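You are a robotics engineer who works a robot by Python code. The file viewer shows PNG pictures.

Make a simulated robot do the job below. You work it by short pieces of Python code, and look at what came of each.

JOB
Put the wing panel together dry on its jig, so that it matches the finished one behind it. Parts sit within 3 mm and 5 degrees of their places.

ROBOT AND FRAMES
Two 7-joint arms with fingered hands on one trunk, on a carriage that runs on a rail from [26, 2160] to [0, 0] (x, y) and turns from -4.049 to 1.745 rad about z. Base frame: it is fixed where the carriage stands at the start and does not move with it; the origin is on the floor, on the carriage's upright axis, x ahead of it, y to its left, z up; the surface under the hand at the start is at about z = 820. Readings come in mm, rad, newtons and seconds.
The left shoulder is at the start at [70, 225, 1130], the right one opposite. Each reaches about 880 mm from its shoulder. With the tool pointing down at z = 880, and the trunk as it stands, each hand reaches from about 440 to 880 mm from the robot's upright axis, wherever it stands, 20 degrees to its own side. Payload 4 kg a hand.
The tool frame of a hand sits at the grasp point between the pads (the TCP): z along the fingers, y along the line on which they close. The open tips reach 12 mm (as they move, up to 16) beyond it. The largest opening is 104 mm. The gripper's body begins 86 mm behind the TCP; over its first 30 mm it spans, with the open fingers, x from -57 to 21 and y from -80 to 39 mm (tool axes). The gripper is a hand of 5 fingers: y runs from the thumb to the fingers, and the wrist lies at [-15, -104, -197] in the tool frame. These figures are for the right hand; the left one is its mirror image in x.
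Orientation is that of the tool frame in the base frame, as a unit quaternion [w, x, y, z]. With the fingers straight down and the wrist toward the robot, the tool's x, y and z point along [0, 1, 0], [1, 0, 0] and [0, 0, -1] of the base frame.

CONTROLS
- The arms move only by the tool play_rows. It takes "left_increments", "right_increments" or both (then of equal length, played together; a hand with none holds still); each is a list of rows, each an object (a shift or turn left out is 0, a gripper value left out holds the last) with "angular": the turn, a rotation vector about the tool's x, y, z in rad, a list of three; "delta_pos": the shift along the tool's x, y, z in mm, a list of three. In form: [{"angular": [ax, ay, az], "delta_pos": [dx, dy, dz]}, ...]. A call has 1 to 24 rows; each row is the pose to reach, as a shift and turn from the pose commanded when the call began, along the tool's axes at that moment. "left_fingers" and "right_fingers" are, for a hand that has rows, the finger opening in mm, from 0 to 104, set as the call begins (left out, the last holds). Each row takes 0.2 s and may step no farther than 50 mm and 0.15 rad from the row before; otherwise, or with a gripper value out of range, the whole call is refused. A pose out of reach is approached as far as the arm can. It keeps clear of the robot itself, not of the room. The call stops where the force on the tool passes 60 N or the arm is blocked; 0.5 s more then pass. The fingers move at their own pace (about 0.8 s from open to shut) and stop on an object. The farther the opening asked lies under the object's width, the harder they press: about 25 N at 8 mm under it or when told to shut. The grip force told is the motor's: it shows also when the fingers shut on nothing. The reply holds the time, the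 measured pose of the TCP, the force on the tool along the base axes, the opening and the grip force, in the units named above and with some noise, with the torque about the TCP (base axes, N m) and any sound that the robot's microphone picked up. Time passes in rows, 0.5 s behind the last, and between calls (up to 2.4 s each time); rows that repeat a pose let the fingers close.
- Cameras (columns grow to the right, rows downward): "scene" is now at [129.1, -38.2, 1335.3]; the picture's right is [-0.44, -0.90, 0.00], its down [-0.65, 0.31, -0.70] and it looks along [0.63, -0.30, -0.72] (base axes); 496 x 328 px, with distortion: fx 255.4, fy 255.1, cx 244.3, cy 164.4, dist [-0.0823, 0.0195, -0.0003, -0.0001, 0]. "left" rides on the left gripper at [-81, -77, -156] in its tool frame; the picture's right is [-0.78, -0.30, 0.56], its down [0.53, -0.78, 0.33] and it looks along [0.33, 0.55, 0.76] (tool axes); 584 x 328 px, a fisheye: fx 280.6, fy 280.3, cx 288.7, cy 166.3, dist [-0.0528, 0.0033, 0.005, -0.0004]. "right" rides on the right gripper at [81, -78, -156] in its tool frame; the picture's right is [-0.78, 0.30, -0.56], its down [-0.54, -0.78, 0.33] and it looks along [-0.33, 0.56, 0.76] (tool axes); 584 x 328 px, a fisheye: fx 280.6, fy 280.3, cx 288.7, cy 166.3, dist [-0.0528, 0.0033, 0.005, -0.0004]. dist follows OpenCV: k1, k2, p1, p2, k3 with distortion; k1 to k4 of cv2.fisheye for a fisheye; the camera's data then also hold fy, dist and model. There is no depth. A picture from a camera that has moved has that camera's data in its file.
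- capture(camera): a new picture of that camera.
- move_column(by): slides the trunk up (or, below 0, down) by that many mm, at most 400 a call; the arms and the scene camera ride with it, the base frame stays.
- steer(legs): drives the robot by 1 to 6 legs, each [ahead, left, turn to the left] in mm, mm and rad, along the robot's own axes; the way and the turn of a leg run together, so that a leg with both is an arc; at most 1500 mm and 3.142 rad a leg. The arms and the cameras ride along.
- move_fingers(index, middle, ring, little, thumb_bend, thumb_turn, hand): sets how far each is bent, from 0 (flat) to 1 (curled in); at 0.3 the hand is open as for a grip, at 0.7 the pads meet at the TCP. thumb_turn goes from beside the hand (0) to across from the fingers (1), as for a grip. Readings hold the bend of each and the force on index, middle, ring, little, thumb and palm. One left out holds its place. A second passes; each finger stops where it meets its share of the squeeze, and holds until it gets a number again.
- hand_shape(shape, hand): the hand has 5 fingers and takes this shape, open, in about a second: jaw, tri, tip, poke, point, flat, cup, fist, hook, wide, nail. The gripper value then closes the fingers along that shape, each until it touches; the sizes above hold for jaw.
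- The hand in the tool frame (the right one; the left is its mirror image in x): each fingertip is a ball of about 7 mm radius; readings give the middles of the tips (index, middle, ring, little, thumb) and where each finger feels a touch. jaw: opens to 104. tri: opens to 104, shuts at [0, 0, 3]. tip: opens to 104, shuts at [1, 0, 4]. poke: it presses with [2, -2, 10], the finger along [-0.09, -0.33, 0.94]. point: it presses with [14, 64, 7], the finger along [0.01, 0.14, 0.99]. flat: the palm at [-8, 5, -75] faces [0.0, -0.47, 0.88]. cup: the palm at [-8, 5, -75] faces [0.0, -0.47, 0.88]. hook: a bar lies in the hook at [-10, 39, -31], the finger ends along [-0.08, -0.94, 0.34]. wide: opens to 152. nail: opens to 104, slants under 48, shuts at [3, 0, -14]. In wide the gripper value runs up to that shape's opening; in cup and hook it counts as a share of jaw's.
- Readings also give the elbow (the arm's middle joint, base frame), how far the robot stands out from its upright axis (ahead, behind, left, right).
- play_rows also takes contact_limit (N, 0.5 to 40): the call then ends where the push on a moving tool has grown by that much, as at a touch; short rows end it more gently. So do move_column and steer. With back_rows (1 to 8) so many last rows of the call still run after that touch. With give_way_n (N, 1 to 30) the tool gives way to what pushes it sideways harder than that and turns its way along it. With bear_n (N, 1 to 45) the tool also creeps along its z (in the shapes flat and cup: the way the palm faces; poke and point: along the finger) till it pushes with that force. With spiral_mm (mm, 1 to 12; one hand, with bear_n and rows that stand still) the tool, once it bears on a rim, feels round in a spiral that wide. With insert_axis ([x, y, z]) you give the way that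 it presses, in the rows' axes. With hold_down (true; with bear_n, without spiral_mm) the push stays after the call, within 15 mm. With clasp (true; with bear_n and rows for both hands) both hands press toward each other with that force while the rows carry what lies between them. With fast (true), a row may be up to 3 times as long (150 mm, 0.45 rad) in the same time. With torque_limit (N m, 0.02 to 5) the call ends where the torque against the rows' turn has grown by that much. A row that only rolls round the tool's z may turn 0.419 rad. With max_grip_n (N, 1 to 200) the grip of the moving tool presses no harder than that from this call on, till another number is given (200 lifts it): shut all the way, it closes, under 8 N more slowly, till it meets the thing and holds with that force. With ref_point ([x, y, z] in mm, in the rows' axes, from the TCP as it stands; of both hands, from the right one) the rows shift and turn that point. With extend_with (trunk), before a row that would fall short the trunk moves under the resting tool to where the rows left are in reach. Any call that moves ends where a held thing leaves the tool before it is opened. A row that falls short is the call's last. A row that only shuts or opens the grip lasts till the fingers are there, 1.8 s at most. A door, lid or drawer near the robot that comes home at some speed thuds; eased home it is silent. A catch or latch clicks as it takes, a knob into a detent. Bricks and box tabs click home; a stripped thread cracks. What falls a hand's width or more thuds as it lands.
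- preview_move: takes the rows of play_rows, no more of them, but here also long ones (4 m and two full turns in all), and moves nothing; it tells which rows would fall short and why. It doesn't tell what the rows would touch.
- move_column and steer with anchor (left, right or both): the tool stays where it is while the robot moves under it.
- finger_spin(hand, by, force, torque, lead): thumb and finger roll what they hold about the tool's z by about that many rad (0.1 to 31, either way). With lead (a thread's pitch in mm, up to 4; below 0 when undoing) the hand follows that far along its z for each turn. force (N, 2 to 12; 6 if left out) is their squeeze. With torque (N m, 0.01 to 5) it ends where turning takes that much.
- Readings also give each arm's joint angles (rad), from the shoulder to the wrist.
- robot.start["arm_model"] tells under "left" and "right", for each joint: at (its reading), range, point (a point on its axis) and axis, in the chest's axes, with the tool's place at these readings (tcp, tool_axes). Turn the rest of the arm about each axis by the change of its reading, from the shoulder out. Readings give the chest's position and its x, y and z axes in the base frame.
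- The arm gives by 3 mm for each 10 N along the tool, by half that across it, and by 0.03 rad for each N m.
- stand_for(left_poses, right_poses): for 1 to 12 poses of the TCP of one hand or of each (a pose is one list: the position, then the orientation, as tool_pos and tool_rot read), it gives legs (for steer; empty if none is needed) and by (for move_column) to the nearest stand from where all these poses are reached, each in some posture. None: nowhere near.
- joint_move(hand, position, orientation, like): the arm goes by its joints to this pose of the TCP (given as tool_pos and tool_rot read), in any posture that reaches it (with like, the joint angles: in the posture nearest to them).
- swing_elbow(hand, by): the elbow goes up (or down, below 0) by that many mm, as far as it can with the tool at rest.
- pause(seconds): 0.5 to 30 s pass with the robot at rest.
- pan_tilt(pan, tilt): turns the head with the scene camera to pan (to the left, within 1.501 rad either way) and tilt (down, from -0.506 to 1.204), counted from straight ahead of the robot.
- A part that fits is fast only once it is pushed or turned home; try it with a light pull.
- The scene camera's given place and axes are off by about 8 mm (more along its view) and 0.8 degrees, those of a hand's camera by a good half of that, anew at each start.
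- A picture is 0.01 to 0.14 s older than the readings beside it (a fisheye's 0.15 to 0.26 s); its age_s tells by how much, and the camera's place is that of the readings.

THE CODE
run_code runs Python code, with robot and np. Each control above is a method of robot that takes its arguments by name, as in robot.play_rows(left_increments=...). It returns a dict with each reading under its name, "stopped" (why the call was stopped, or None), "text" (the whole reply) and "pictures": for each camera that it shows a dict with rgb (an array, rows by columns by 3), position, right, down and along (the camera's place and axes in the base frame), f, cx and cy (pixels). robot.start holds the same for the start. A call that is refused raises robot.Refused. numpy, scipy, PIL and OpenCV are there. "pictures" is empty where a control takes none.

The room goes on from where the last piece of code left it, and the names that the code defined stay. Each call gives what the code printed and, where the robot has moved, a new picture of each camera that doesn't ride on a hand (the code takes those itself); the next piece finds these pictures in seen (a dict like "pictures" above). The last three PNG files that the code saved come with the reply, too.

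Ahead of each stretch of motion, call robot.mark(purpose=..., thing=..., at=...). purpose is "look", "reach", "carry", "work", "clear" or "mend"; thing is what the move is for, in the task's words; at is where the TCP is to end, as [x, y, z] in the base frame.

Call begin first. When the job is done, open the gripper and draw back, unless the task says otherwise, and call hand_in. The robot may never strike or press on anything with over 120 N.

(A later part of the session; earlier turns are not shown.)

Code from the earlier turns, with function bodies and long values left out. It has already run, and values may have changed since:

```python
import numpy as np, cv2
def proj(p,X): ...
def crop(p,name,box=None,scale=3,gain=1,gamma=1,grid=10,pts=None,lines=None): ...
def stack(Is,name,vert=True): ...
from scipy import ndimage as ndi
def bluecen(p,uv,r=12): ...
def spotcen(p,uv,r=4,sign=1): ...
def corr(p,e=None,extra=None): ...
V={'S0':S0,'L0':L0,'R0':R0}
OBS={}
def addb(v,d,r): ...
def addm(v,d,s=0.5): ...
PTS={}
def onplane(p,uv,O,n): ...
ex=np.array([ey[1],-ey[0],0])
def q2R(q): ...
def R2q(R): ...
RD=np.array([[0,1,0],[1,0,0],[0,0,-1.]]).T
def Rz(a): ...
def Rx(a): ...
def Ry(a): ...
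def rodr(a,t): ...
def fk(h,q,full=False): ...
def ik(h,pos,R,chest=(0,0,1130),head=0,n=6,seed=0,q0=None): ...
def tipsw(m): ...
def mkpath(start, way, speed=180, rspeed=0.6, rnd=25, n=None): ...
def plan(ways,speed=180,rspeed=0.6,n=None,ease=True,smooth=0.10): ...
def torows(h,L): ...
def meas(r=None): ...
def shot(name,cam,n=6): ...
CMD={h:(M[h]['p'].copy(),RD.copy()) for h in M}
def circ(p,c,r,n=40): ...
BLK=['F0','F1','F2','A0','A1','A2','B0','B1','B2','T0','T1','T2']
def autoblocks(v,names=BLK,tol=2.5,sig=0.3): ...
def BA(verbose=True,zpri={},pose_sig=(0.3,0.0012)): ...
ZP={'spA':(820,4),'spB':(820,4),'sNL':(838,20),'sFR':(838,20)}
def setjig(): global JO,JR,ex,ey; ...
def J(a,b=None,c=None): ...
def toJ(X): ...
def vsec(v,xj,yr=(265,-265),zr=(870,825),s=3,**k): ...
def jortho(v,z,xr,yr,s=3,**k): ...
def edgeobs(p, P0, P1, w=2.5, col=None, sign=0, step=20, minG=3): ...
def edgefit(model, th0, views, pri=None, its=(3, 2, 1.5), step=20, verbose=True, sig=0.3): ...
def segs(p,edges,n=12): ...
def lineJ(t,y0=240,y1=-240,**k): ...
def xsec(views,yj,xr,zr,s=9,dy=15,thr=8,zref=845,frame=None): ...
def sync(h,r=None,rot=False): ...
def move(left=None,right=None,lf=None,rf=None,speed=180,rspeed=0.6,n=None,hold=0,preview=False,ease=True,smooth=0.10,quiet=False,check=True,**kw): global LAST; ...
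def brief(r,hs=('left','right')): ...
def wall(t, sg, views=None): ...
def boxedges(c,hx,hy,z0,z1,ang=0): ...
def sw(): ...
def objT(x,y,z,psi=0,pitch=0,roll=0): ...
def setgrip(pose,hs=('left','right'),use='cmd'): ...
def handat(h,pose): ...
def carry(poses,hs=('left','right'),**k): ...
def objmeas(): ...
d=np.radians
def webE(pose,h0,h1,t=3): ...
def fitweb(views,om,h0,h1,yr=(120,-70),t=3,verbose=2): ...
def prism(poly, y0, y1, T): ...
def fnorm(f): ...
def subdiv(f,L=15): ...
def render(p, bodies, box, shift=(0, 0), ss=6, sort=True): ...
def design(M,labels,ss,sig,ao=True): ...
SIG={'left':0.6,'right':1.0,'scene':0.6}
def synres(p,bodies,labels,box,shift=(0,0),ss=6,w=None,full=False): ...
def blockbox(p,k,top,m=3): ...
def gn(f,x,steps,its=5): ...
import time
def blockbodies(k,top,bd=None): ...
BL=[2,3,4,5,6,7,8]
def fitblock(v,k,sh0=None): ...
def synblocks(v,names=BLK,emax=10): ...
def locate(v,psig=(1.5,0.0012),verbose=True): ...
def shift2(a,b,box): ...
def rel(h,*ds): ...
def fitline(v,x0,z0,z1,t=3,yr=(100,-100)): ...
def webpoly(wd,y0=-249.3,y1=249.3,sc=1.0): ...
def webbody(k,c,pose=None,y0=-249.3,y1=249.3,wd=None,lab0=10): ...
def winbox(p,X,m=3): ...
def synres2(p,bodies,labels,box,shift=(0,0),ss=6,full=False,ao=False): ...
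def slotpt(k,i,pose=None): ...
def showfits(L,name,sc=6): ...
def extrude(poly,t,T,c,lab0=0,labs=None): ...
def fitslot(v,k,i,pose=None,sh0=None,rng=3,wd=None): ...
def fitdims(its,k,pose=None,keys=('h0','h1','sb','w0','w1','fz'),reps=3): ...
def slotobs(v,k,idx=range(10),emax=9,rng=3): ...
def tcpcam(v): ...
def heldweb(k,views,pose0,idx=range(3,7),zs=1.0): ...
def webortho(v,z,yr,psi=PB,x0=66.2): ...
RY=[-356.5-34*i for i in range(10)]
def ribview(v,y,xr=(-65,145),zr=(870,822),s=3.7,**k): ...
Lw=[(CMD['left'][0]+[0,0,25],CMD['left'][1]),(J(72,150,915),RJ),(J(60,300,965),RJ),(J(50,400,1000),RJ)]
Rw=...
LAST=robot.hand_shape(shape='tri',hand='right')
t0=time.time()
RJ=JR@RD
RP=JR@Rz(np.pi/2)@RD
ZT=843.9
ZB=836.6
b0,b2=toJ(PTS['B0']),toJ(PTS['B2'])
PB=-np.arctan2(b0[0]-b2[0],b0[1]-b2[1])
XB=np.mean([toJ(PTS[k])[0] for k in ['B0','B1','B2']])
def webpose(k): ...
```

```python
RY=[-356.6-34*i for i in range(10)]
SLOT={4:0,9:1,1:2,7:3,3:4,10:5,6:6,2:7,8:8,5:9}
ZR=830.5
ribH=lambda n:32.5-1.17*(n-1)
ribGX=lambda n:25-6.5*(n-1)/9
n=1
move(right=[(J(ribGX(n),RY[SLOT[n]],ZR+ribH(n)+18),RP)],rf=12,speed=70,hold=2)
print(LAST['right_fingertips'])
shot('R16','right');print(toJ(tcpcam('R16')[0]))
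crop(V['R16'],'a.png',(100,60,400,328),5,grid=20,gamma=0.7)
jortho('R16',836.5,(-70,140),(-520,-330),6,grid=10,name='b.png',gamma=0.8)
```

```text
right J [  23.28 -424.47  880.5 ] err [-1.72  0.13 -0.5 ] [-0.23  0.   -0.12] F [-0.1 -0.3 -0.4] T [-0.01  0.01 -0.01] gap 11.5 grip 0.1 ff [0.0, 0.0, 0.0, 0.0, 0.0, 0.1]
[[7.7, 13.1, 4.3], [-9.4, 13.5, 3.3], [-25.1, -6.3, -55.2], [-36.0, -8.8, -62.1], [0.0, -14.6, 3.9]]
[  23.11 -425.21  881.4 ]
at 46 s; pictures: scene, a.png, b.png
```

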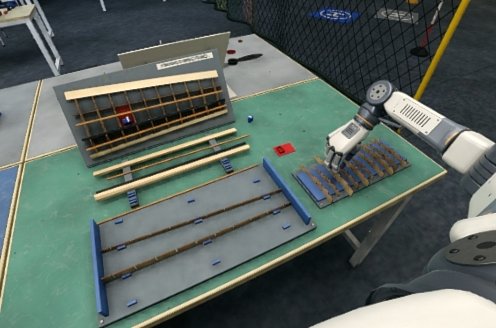

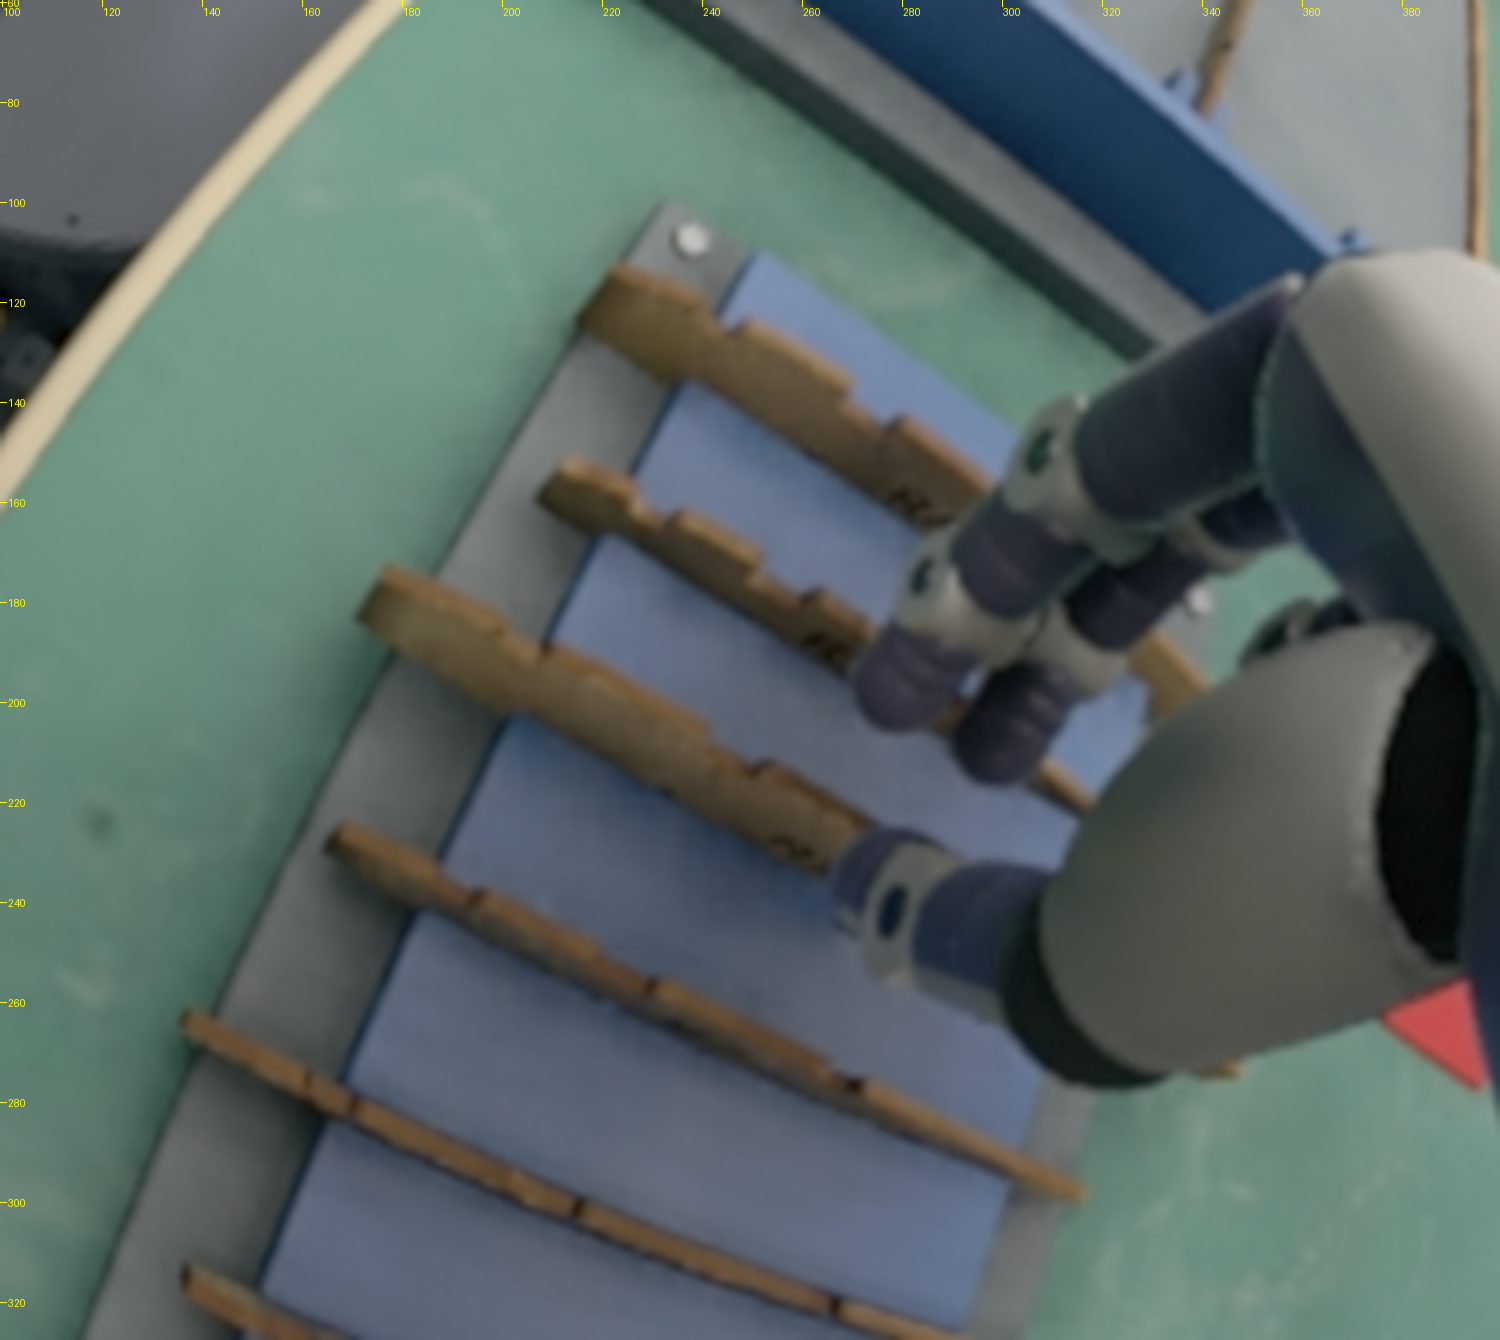

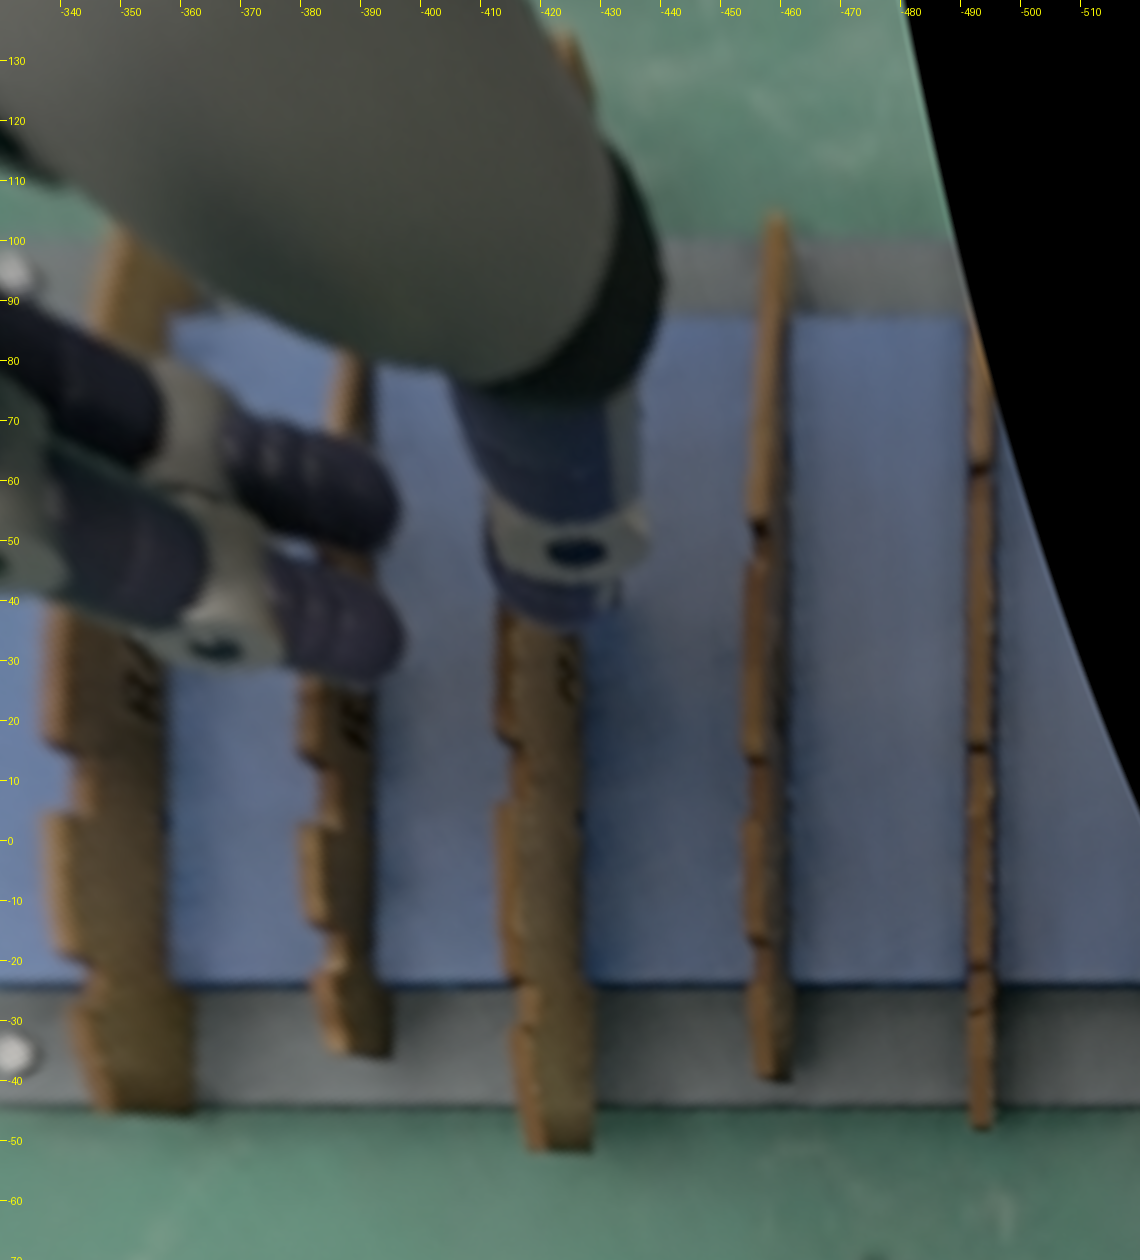

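```python
move(right=rel('right',(1,0,-18.5)),speed=25,contact_limit=3,ease=False)
if not LAST['stopped']: move(right=[CMD['right']],rf=0,max_grip_n=10,n=2)
print(LAST['right_fingertips'])
shot('R17','right');print(toJ(tcpcam('R17')[0]))
crop(V['R17'],'a.png',(130,90,380,310),6,grid=20,gamma=0.7)
```

```text
right J [  25.69 -425.04  863.6 ] err [-0.31 -0.44  1.1 ] [-0.23  0.   -0.12] F [ 0.1  0.6 -1. ] T [ 0.   -0.01  0.02] gap 11.0 grip 0.1 ff [0.0, 0.0, 0.0, 0.0, 0.0, 0.1]
right J [  24.59 -424.95  862.5 ] err [-1.41 -0.35  0.  ] [-0.23  0.   -0.12] F [ 0.5 -0.1  0.3] T [0.04 0.02 0.  ] gap 0.4 grip 9.6 ff [5.2, 3.6, 0.0, 0.0, 8.7, 0.0]
[[9.0, 5.1, 4.2], [-9.5, 6.8, 3.4], [-25.1, -7.2, -58.8], [-35.8, -7.9, -63.4], [0.1, -7.5, 3.3]]
[  26.11 -425.26  861.5 ]
at 49 s; pictures: scene, a.png
```

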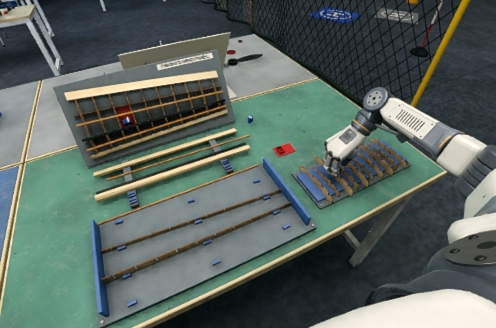

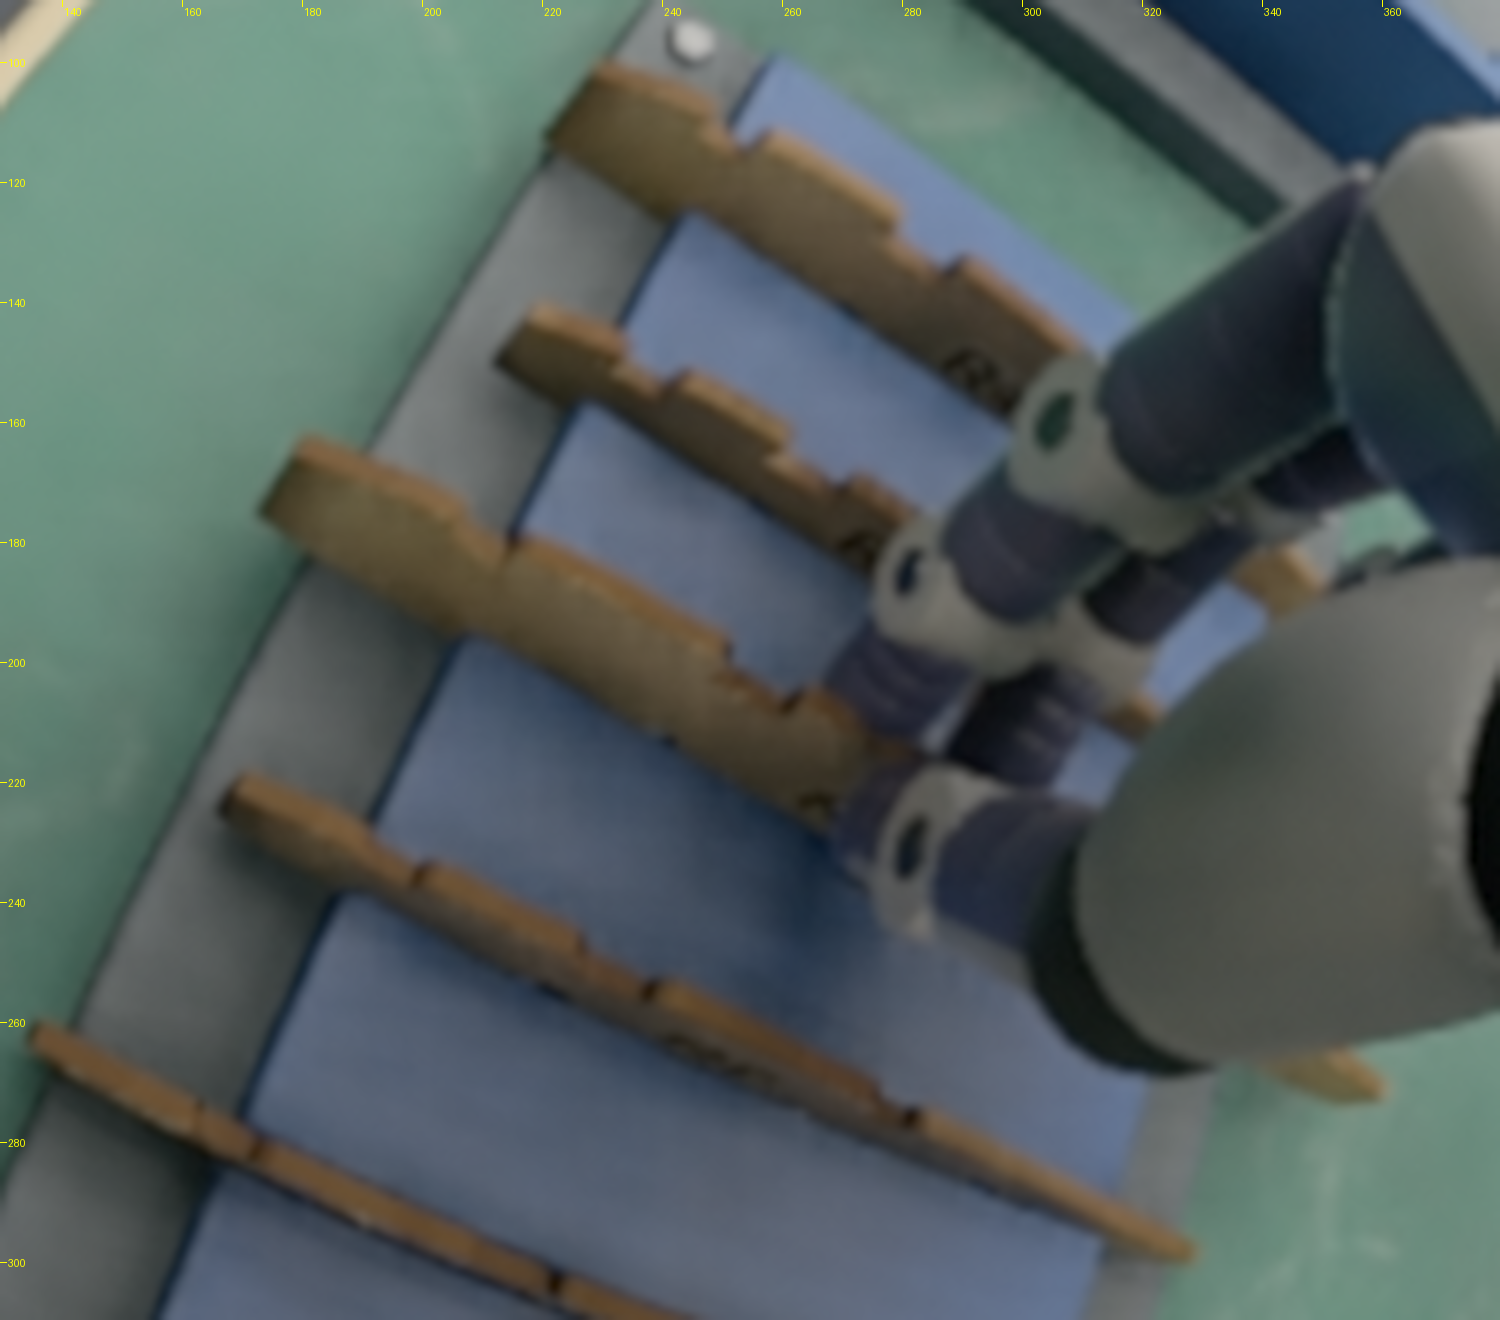

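```python
hs=('right',)
setgrip((2.0,-424.6,ZR),hs)
robot.mark(purpose='carry',thing='rib 1',at=handat('right',(0,225,ZB))[0].tolist())
carry([(2,-424.6,870),(2,-400,888),(0,-240,888),(0,190,884),(0,225,867)],hs,speed=200,hold=2)
shot('R18','right');shot('L18','left')
slotobs('R18','A',range(1,4));slotobs('R18','B',range(1,4));synblocks('R18',['F0']);locate('R18');print(toJ(tcpcam('R18')[0]))
crop(V['R18'],'a.png',(60,40,400,328),4.5,grid=20,gamma=0.7);crop(V['L18'],'b.png',(380,20,584,300),5,grid=20,gamma=0.7)
```

```text
right J [ 20.45 225.65 901.  ] err [-3.55  0.65  2.  ] [ 0.11 -0.   -0.01] F [ 1.2  0.5 -0.7] T [-0.02  0.   -0.04] gap 0.2 grip 9.5 ff [5.1, 4.1, 0.0, 0.1, 9.0, 0.0]
R18 A [(1, [-1.7, 0.3], 3.6, '')]
R18 B [(1, [-0.7, 0.4], 3.0, '')]
R18 [('F0', [-0.6, -0.1], 3.0, 0.95, '')]
R18 cam [0.67 0.39 0.11] [-0.01  0.    0.06] tcp shift [0.57 0.46 0.09] res [ 0.7 -0.1 -0.1 -0.1 -0.3  0.1]
[ 21.81 225.19 900.74]
at 53 s; pictures: scene, a.png, b.png
```

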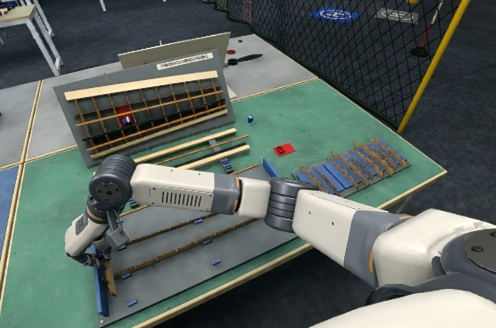

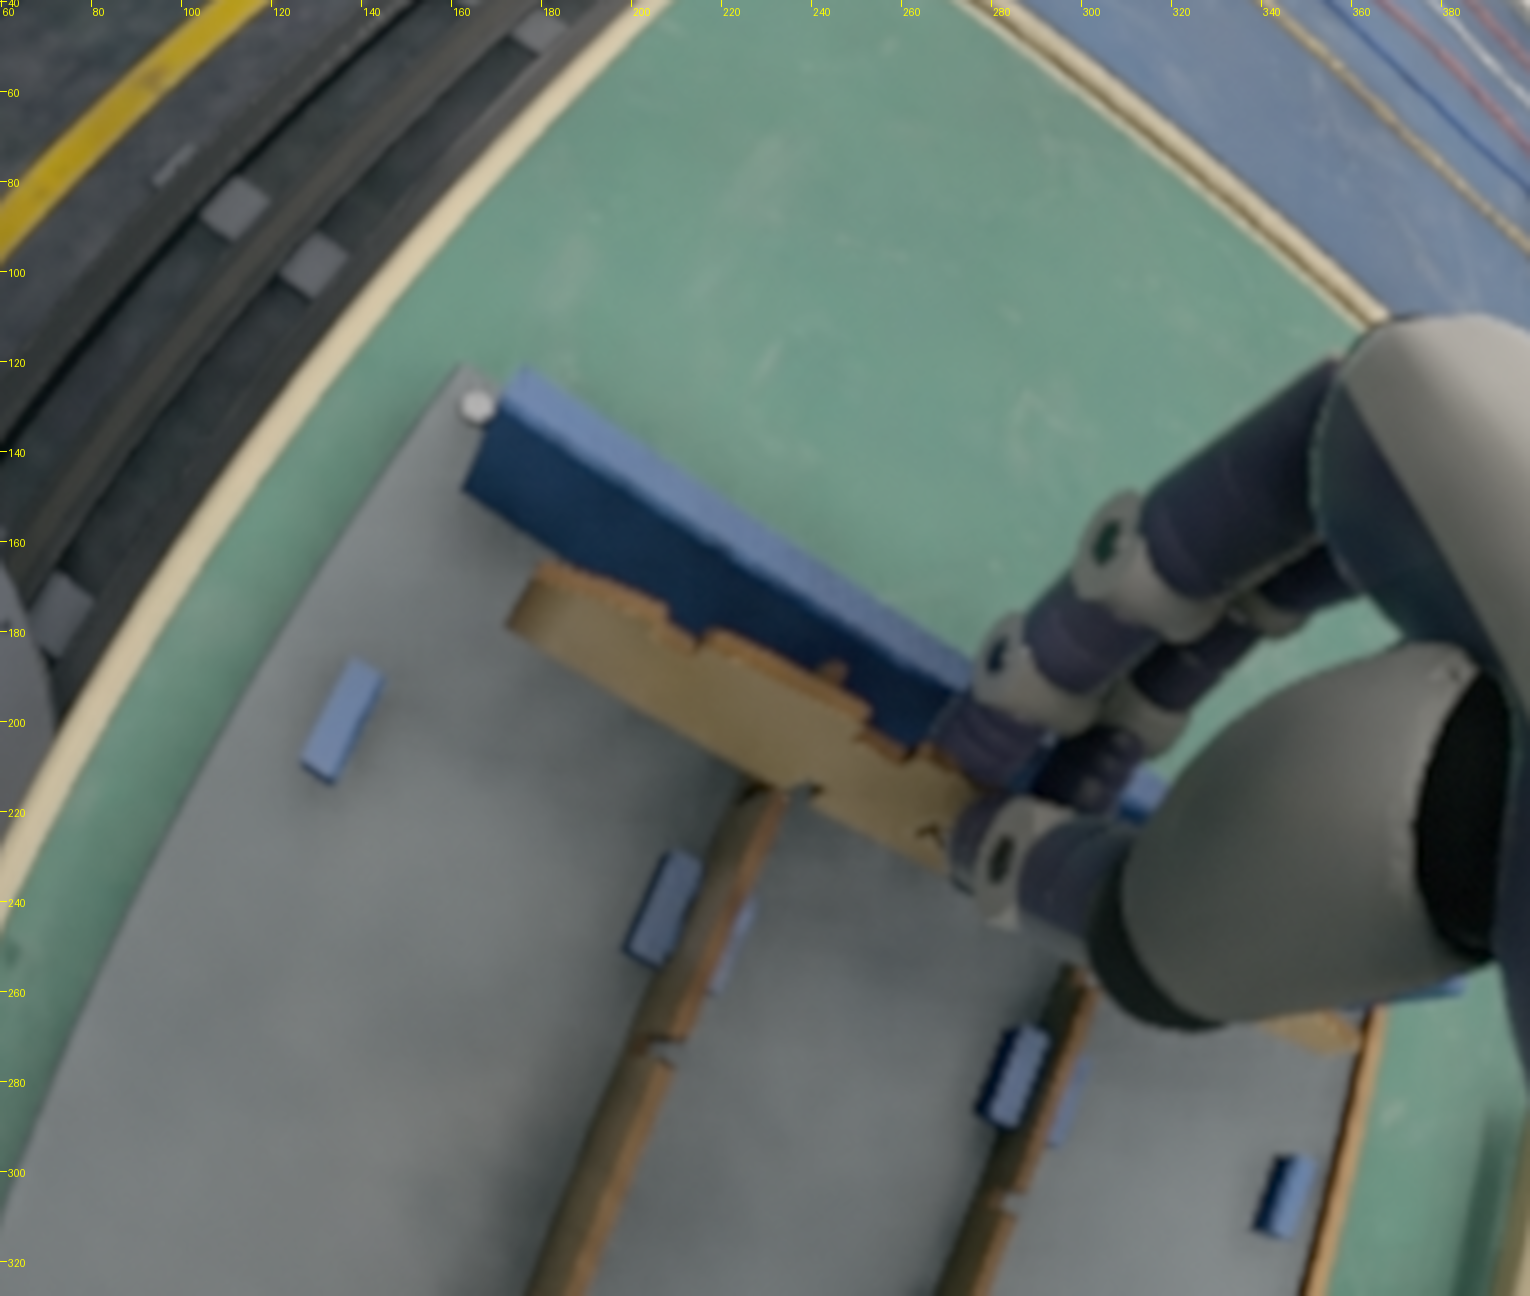

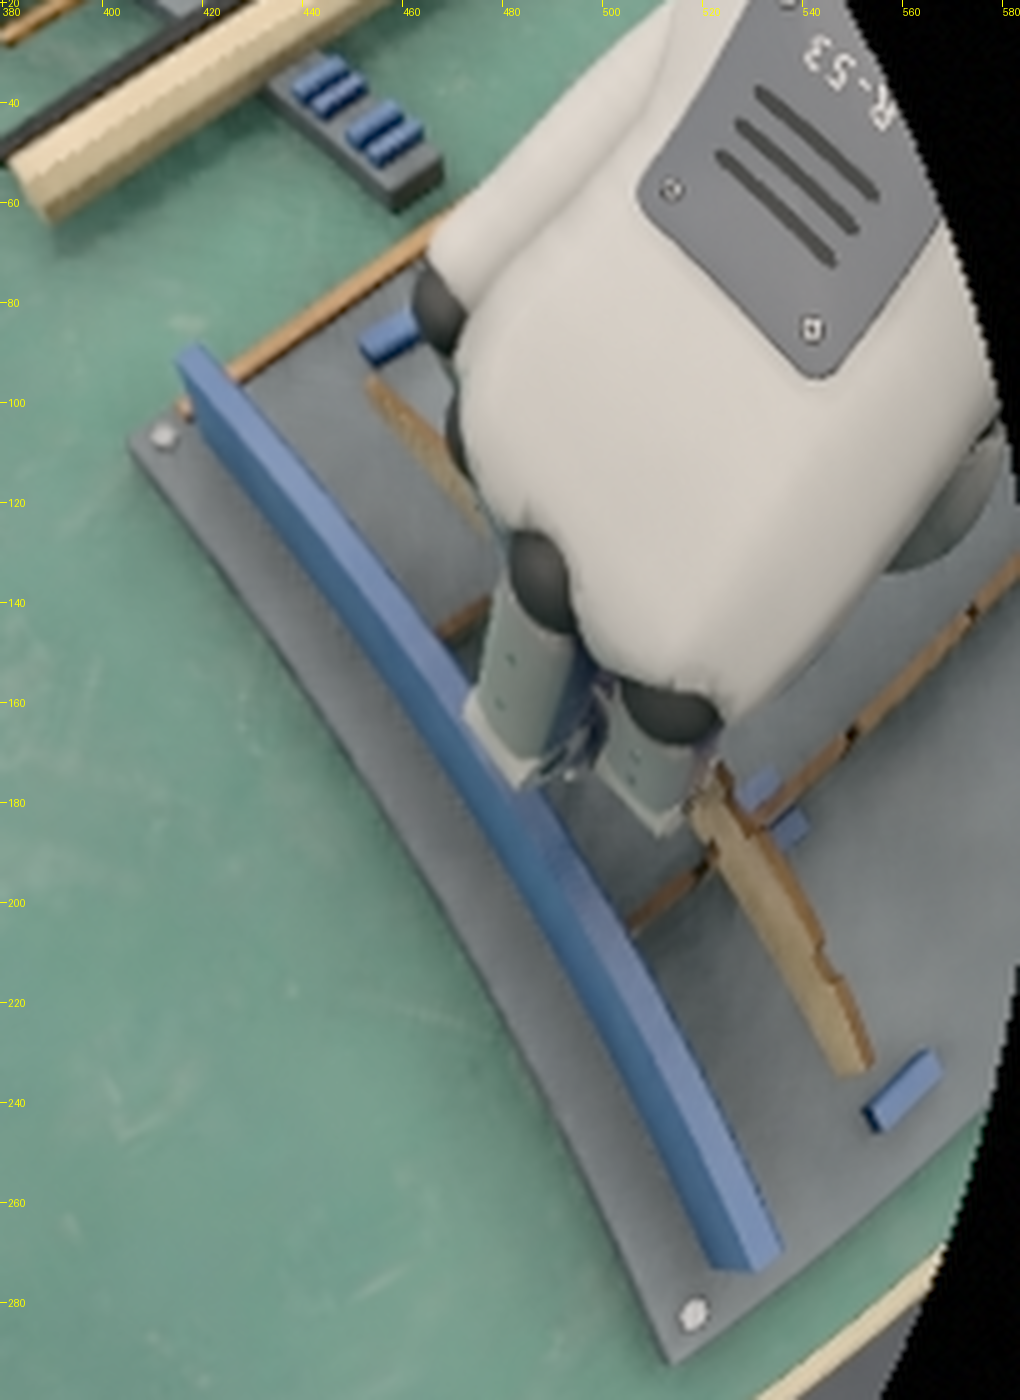

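```python
lib17=r'''
RB=dict(xn=-54.,dxn=1.97,xt=128.3,dxt=-4.7,s1=-32.5,ds1=1.2,s2=48.,ds2=-1.85,H=32.5,dH=-1.17,fn=0.72,f1=0.93,f2=0.87,fw=0.68,ht=8.,dht=-0.2,nw=6.,nd=4.,sw=8.8,sd=5.5,bw=4.2,bd=7.)
def ribgeo(n,rb=None):
    rb=rb or RB;m=n-1;g=dict(xn=rb['xn']+rb['dxn']*m,xt=rb['xt']+rb['dxt']*m,s1=rb['s1']+rb['ds1']*m,s2=rb['s2']+rb['ds2']*m,H=rb['H']+rb['dH']*m,xw=XB-np.tan(PB)*(225-50*m))
    H=g['H'];xs=[g['xn'],g['s1'],g['s1']/2,0,g['s2']/2,g['s2'],g['xw'],g['xt']]
    zs=[H*rb['fn'],H*rb['f1'],H*(0.75+0.25*rb['f1']),H,H*(0.75+0.25*rb['f2']),H*rb['f2'],H*rb['fw'],rb['ht']+rb['dht']*m]
    g['xs']=xs;g['top']=lambda x:float(np.interp(x,xs,zs));return g
def ribpoly(n,rb=None):
    rb=rb or RB;g=ribgeo(n,rb);T=g['top'];b=rb['bw']/2
    P=[(g['xn'],0)]
    for c in (0,g['xw']): P+=[(c-b,0),(c-b,rb['bd']),(c+b,rb['bd']),(c+b,0)]
    P+=[(g['xt'],0),(g['xt'],T(g['xt'])),(g['xw'],T(g['xw']))]
    for c,w,dp,nx in ((g['s2'],rb['nw'],rb['nd'],g['s2']/2),(0,rb['sw'],rb['sd'],g['s1']/2),(g['s1'],rb['nw'],rb['nd'],g['xn'])):
        P+=[(c+w/2,T(c+w/2)),(c+w/2,T(c)-dp),(c-w/2,T(c)-dp),(c-w/2,T(c-w/2)),(nx,T(nx))]
    return P
def ribbody(n,pose,c,rb=None,lab0=20,t=3.0):
    O,Ro=objT(*pose);M=Ro@np.array([[0,1,0],[-1,0,0],[0,0,1.]])
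    return extrude(ribpoly(n,rb),t,lambda X:O+X@M.T,c,lab0)
def riblines(p,n,pose,rb=None):
    O,Ro=objT(*pose);P=np.array(ribpoly(n,rb));P=np.vstack([P,P[:1]])
    return [proj(p,subdiv(O+np.stack([P[:,0],np.full(len(P),s),P[:,1]],1)@Ro.T)) for s in (-1.5,1.5)]
'''
open('lib17.py','w').write(lib17);exec(lib17)
def rackpose(n): return (1.8,RY[SLOT[n]],ZR,0,0,0)
Is=[]
for v,box in (('R15',(150,120,330,260)),('R17',(160,85,340,240))):
    p=corr(V[v]);Is.append(crop(p,None,box,8.5,gamma=0.7,lines=sum([riblines(p,n,rackpose(n)) for n in (4,9,1)],[])))
Is[0].save('a.png');Is[1].save('b.png')
p=corr(V['L18']);crop(p,'c.png',(500,160,570,250),14,gamma=0.7,lines=riblines(p,1,(-2,225,868.5,0,0,0)))
```

```text
at 53 s; pictures: a.png, b.png, c.png
```

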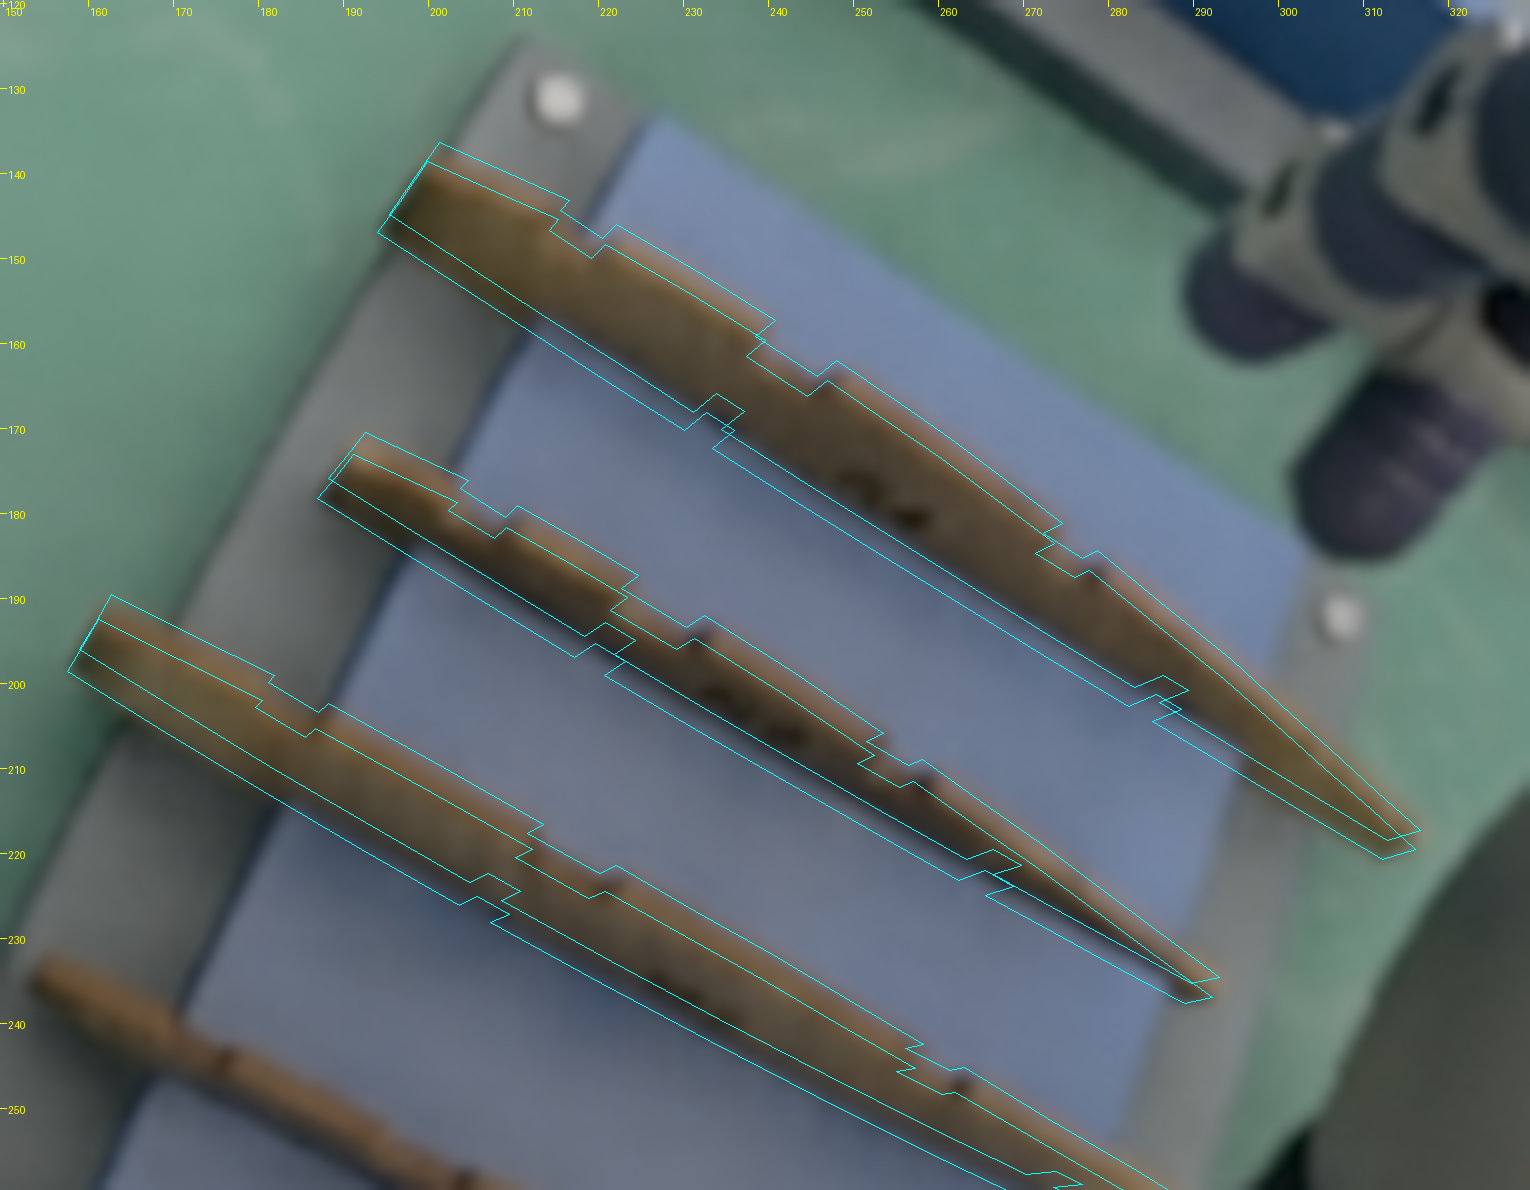

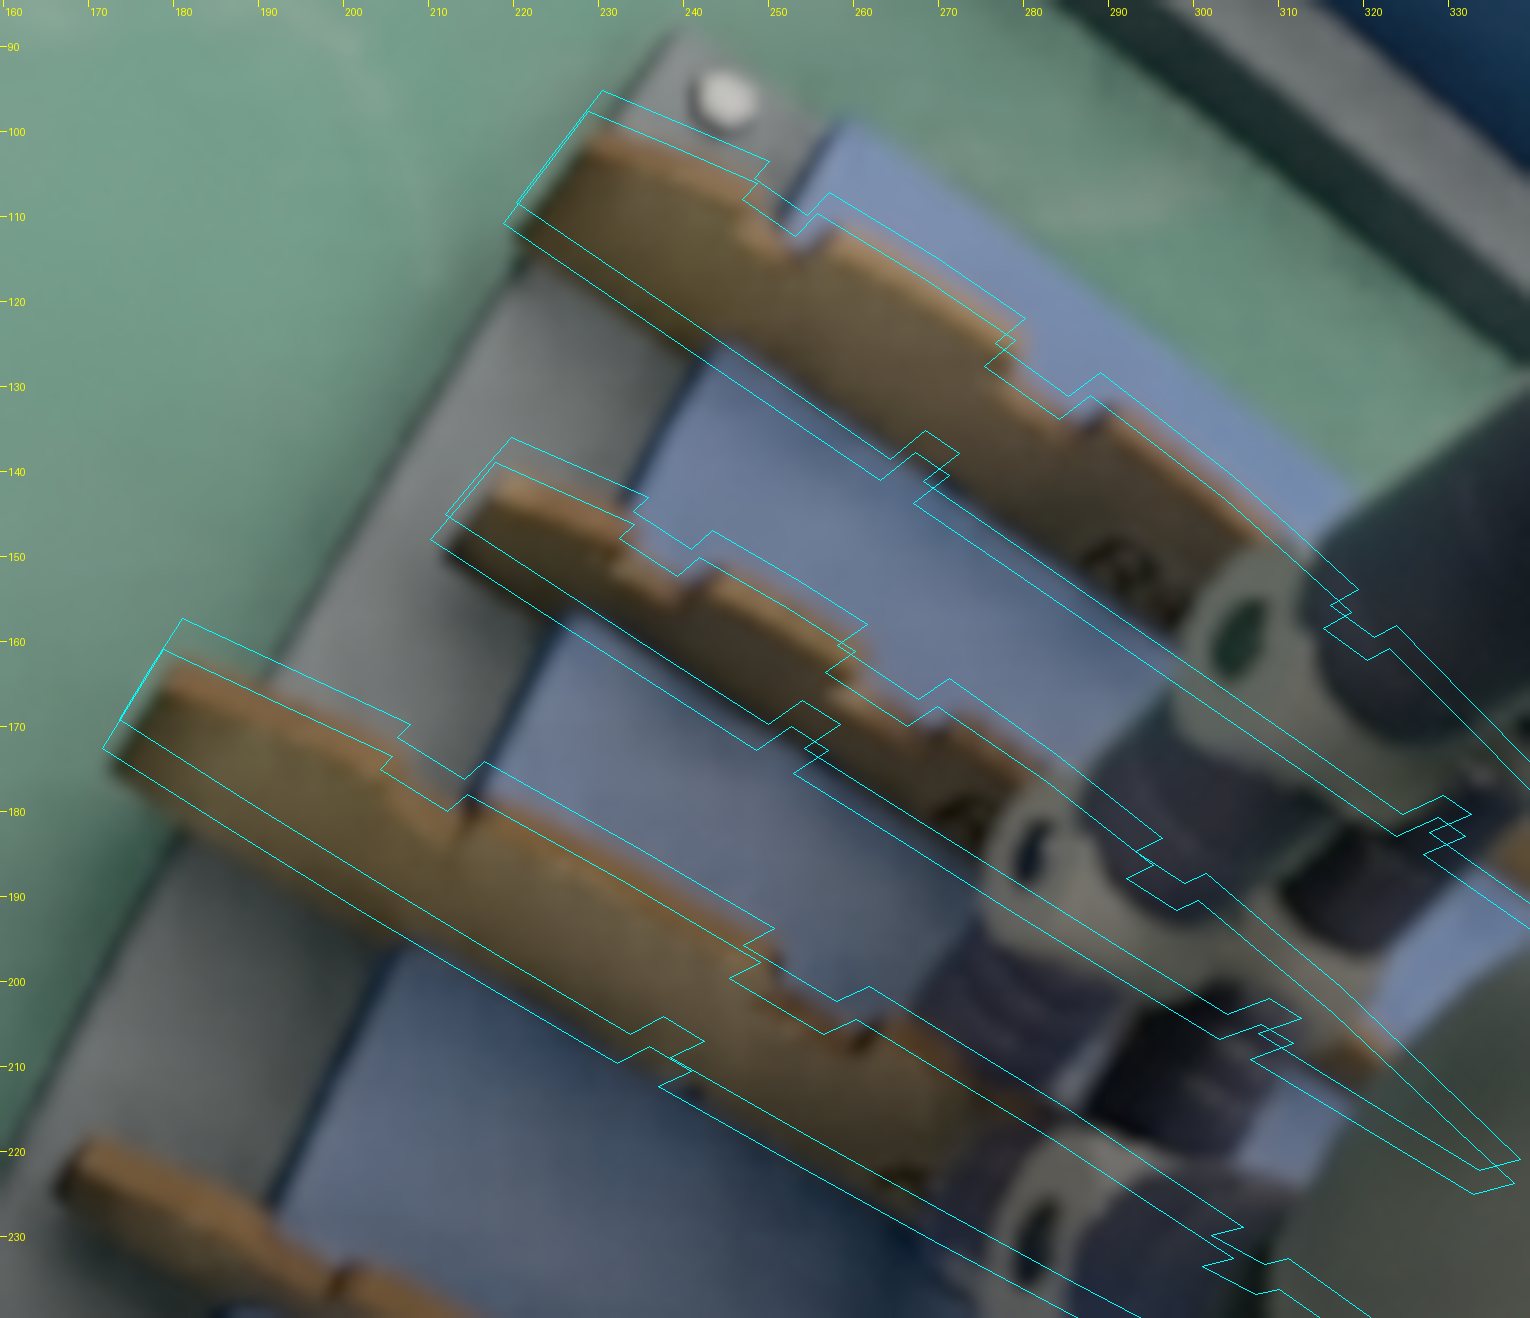

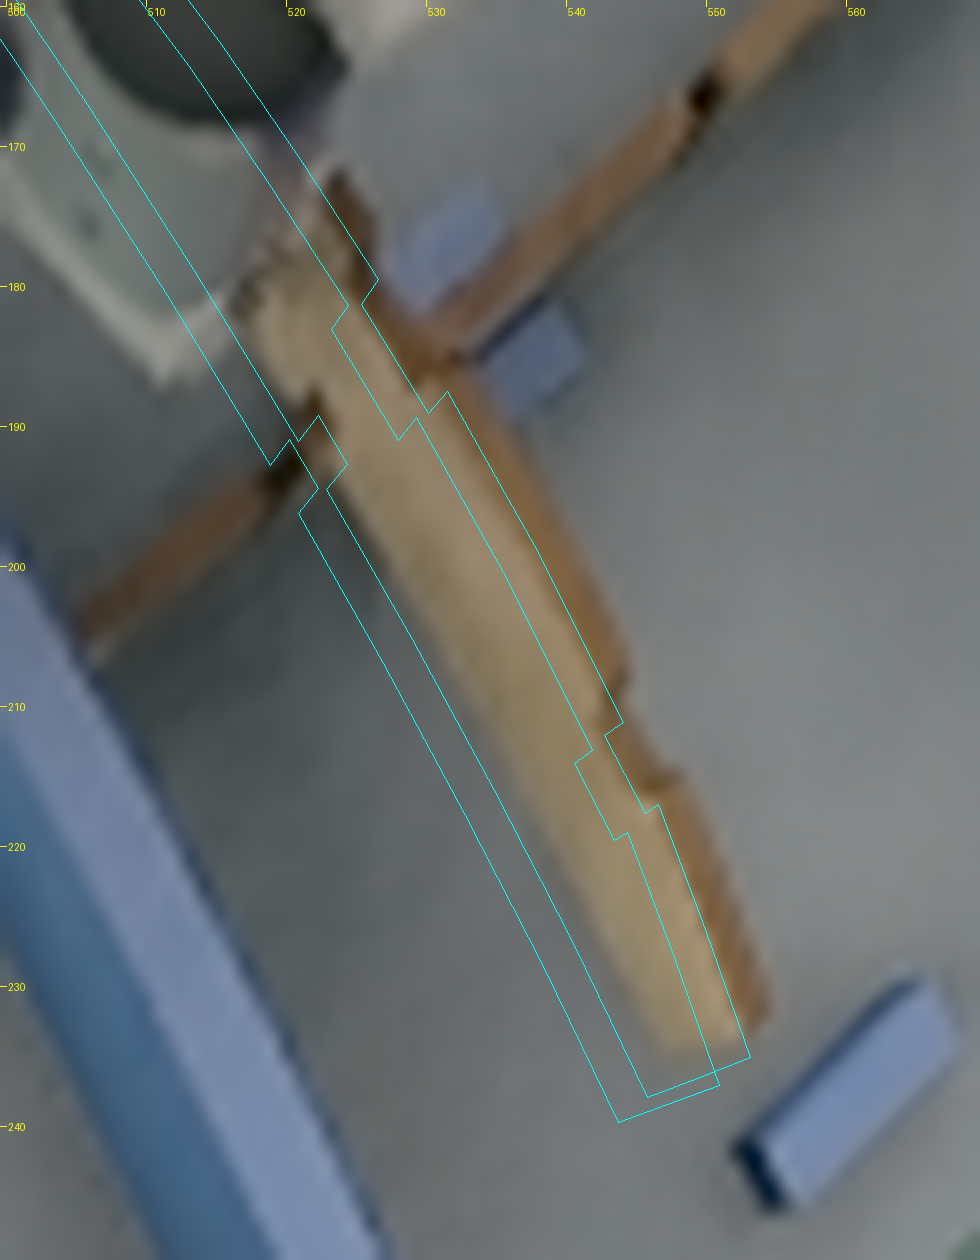

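```python
lib18=r'''
RL=[21,22,23,24,25,26,27]
def handmask(v):
    M=np.zeros((328,584),np.uint8)
    if V[v]['cam']=='right':
        cv2.fillPoly(M,[np.array([(263,199),(272,187),(273,176),(295,150),(352,112),(584,0),(584,328),(415,328),(398,257),(345,269),(320,272),(300,260),(296,250),(274,248),(265,236),(265,223),(274,214)],np.int32)],1)
    return M>0
def fitrib(n,views,pose0,sig=(3,3,1.0,0.06,0.01,0.06),webs='AB',its=3,show=None,rb=None,verbose=True,coarse=True):
    # pose: x,y,z,yaw,roll(about x),pitch(about y) ; turns are about the rib's origin ; sig order: x,y,z,yaw,pitch,roll
    pose0=np.array(pose0,float);pose=pose0.copy();pri=np.array([sig[0],sig[1],sig[2],sig[3],sig[5],sig[4]]);steps=np.array([.2,.2,.4,.004,.015,.008])
    for it in range(its):
        W=[]
        for v in views:
            p=corr(V[v]);im=np.asarray(p['rgb'],np.float32);B=[ribbody(n,pose,p['position'],rb)]
            uv=proj(p,np.concatenate([f for f,l in B[0]]));lo=np.maximum(np.floor(uv.min(0)).astype(int)-10,0);hi=np.minimum(np.ceil(uv.max(0)).astype(int)+11,im.shape[1::-1])
            box=(lo[0],lo[1],hi[0],hi[1]);sl=np.s_[lo[1]:hi[1],lo[0]:hi[0]]
            sil=render(p,B,box,ss=1,sort=False)>0;k=5 if (it==0 and coarse) else 3
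            dil=ndi.binary_dilation(sil,iterations=k);hm=handmask(v)[sl]
            if 'xmask' in V[v]: hm=hm|V[v]['xmask'][sl]
            if webs:
                wm=render(p,[webbody(q,p['position'],None,max(pose[1]-60,-249.3),min(pose[1]+60,249.3)) for q in webs],box,ss=1,sort=False)>0
                wm=ndi.binary_dilation(wm,iterations=2)&~(ndi.binary_erosion(sil,iterations=2) if pose[2]>ZB+12 else np.zeros_like(sil));hm=hm|wm
            ok=(~dil&~hm).astype(np.float32);w=im[sl];bg=np.zeros_like(w);num=0;den=0
            for s_,wt in ((1.5,1),(4,0.02),(10,0.0005)):
                num=num+wt*cv2.GaussianBlur(w*ok[...,None],(0,0),s_);den=den+wt*cv2.GaussianBlur(ok,(0,0),s_)
            bg=num/np.maximum(den,1e-9)[...,None];use=dil&~hm
            Y,X=np.mgrid[:w.shape[0],:w.shape[1]];W.append((p,box,w,bg,use,X/50.,Y/50.))
        def comp(ps,p,box,w,bg,use,X,Y,blur=0):
            ss=4;M=render(p,[ribbody(n,ps,p['position'],rb)],box,ss=ss,sort=False);H,Wd=w.shape[:2];sg=SIG[p['cam']]
            dn=lambda a:cv2.GaussianBlur(cv2.resize(a.astype(np.float32),(Wd,H),interpolation=cv2.INTER_AREA),(0,0),sg)
            C=[dn(M==l) for l in (21,22,25)]+[dn((M==23)|(M==26)),dn((M==24)|(M==27))];c0=1-sum(C)
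            C+=[C[0]*X,C[0]*Y,C[0]*X*X,C[0]*X*Y,C[1]*X]
            A=np.stack([c[use] for c in C],1);y=(w-bg*c0[...,None])[use]
            co=np.linalg.solve(A.T@A+1e-2*np.eye(A.shape[1]),A.T@y);return A@co-y
        def f(ps):
            r=np.concatenate([comp(ps,*w).ravel() for w in W]);r=r/np.sqrt(1+np.abs(r)/15)
            return np.concatenate([r/18,(ps-pose0)/pri])
        if it==0 and coarse:
            cand=[pose+[a,b,0,c,0,0] for a in(-2,0,2) for b in(-3,-1.5,0,1.5,3) for c in (-.04,0,.04)];pose=min(cand,key=lambda q:(f(q)**2).sum());continue
        pose,e=gn(f,pose,steps,4)
    Jm=np.stack([(f(pose+np.eye(6)[i]*steps[i])-f(pose-np.eye(6)[i]*steps[i]))/(2*steps[i]) for i in range(6)],1);sd=np.sqrt(np.diag(np.linalg.inv(Jm.T@Jm)))
    if verbose: print('rib',n,views,'xyz',pose[:3],'yaw,roll,pitch deg',np.degrees(pose[3:]),'sd',sd[:3],np.degrees(sd[3:]),'rms',round(e*18,1))
    if show:
        stack([crop(w[0],None,w[1],min(7,int(1500/(w[1][2]-w[1][0]))),gamma=0.7,lines=riblines(w[0],n,pose,rb)) for w in W],show)
    return pose
'''
open('lib18.py','w').write(lib18);exec(lib18)
t0=time.time()
p1=fitrib(1,['R18'],(-2,225,868.5,0,0,0),its=4,show='a.png');print(time.time()-t0)
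synblocks('L18',['F0']);slotobs('L18','A',[1,2]);OBS[('L18','sNL')]=(spotcen(V['L18'],(518.5,282.5),5),0.4);OBS[('L18','sFL')]=(spotcen(V['L18'],(412.7,106.5),5),0.4);locate('L18')
xm=np.zeros((328,584),np.uint8);cv2.fillPoly(xm,[np.array([(460,60),(465,110),(478,128),(470,165),(505,190),(517,186),(526,168),(584,130),(584,0),(500,0)],np.int32)],1);V['L18']['xmask']=xm>0
p2=fitrib(1,['R18','L18'],p1,sig=(3,3,3,.06,.03,.06),its=2,show='b.png',coarse=False)
```

```text
rib 1 ['R18'] xyz [ -1.21 223.58 868.56] yaw,roll,pitch deg [ 4.12 -3.38  2.44] sd [0.1  0.13 0.3 ] [0.1  0.26 0.2 ] rms 4.5
5.321837902069092
L18 [('F0', [0.8, -1.1], 9.1, 0.92, 'X')]
L18 A [(1, [1.3, -0.6], 5.1, '')]
L18 cam [ 0.36  1.56 -0.09] [0.02 0.   0.02] tcp shift [ 0.33  1.64 -0.07] res [-0.2 -0.   0.3  0.3]
rib 1 ['R18', 'L18'] xyz [ -0.71 224.12 867.16] yaw,roll,pitch deg [ 3.6  -3.5   1.48] sd [0.07 0.08 0.11] [0.05 0.21 0.15] rms 5.1
at 53 s; pictures: a.png, b.png
```

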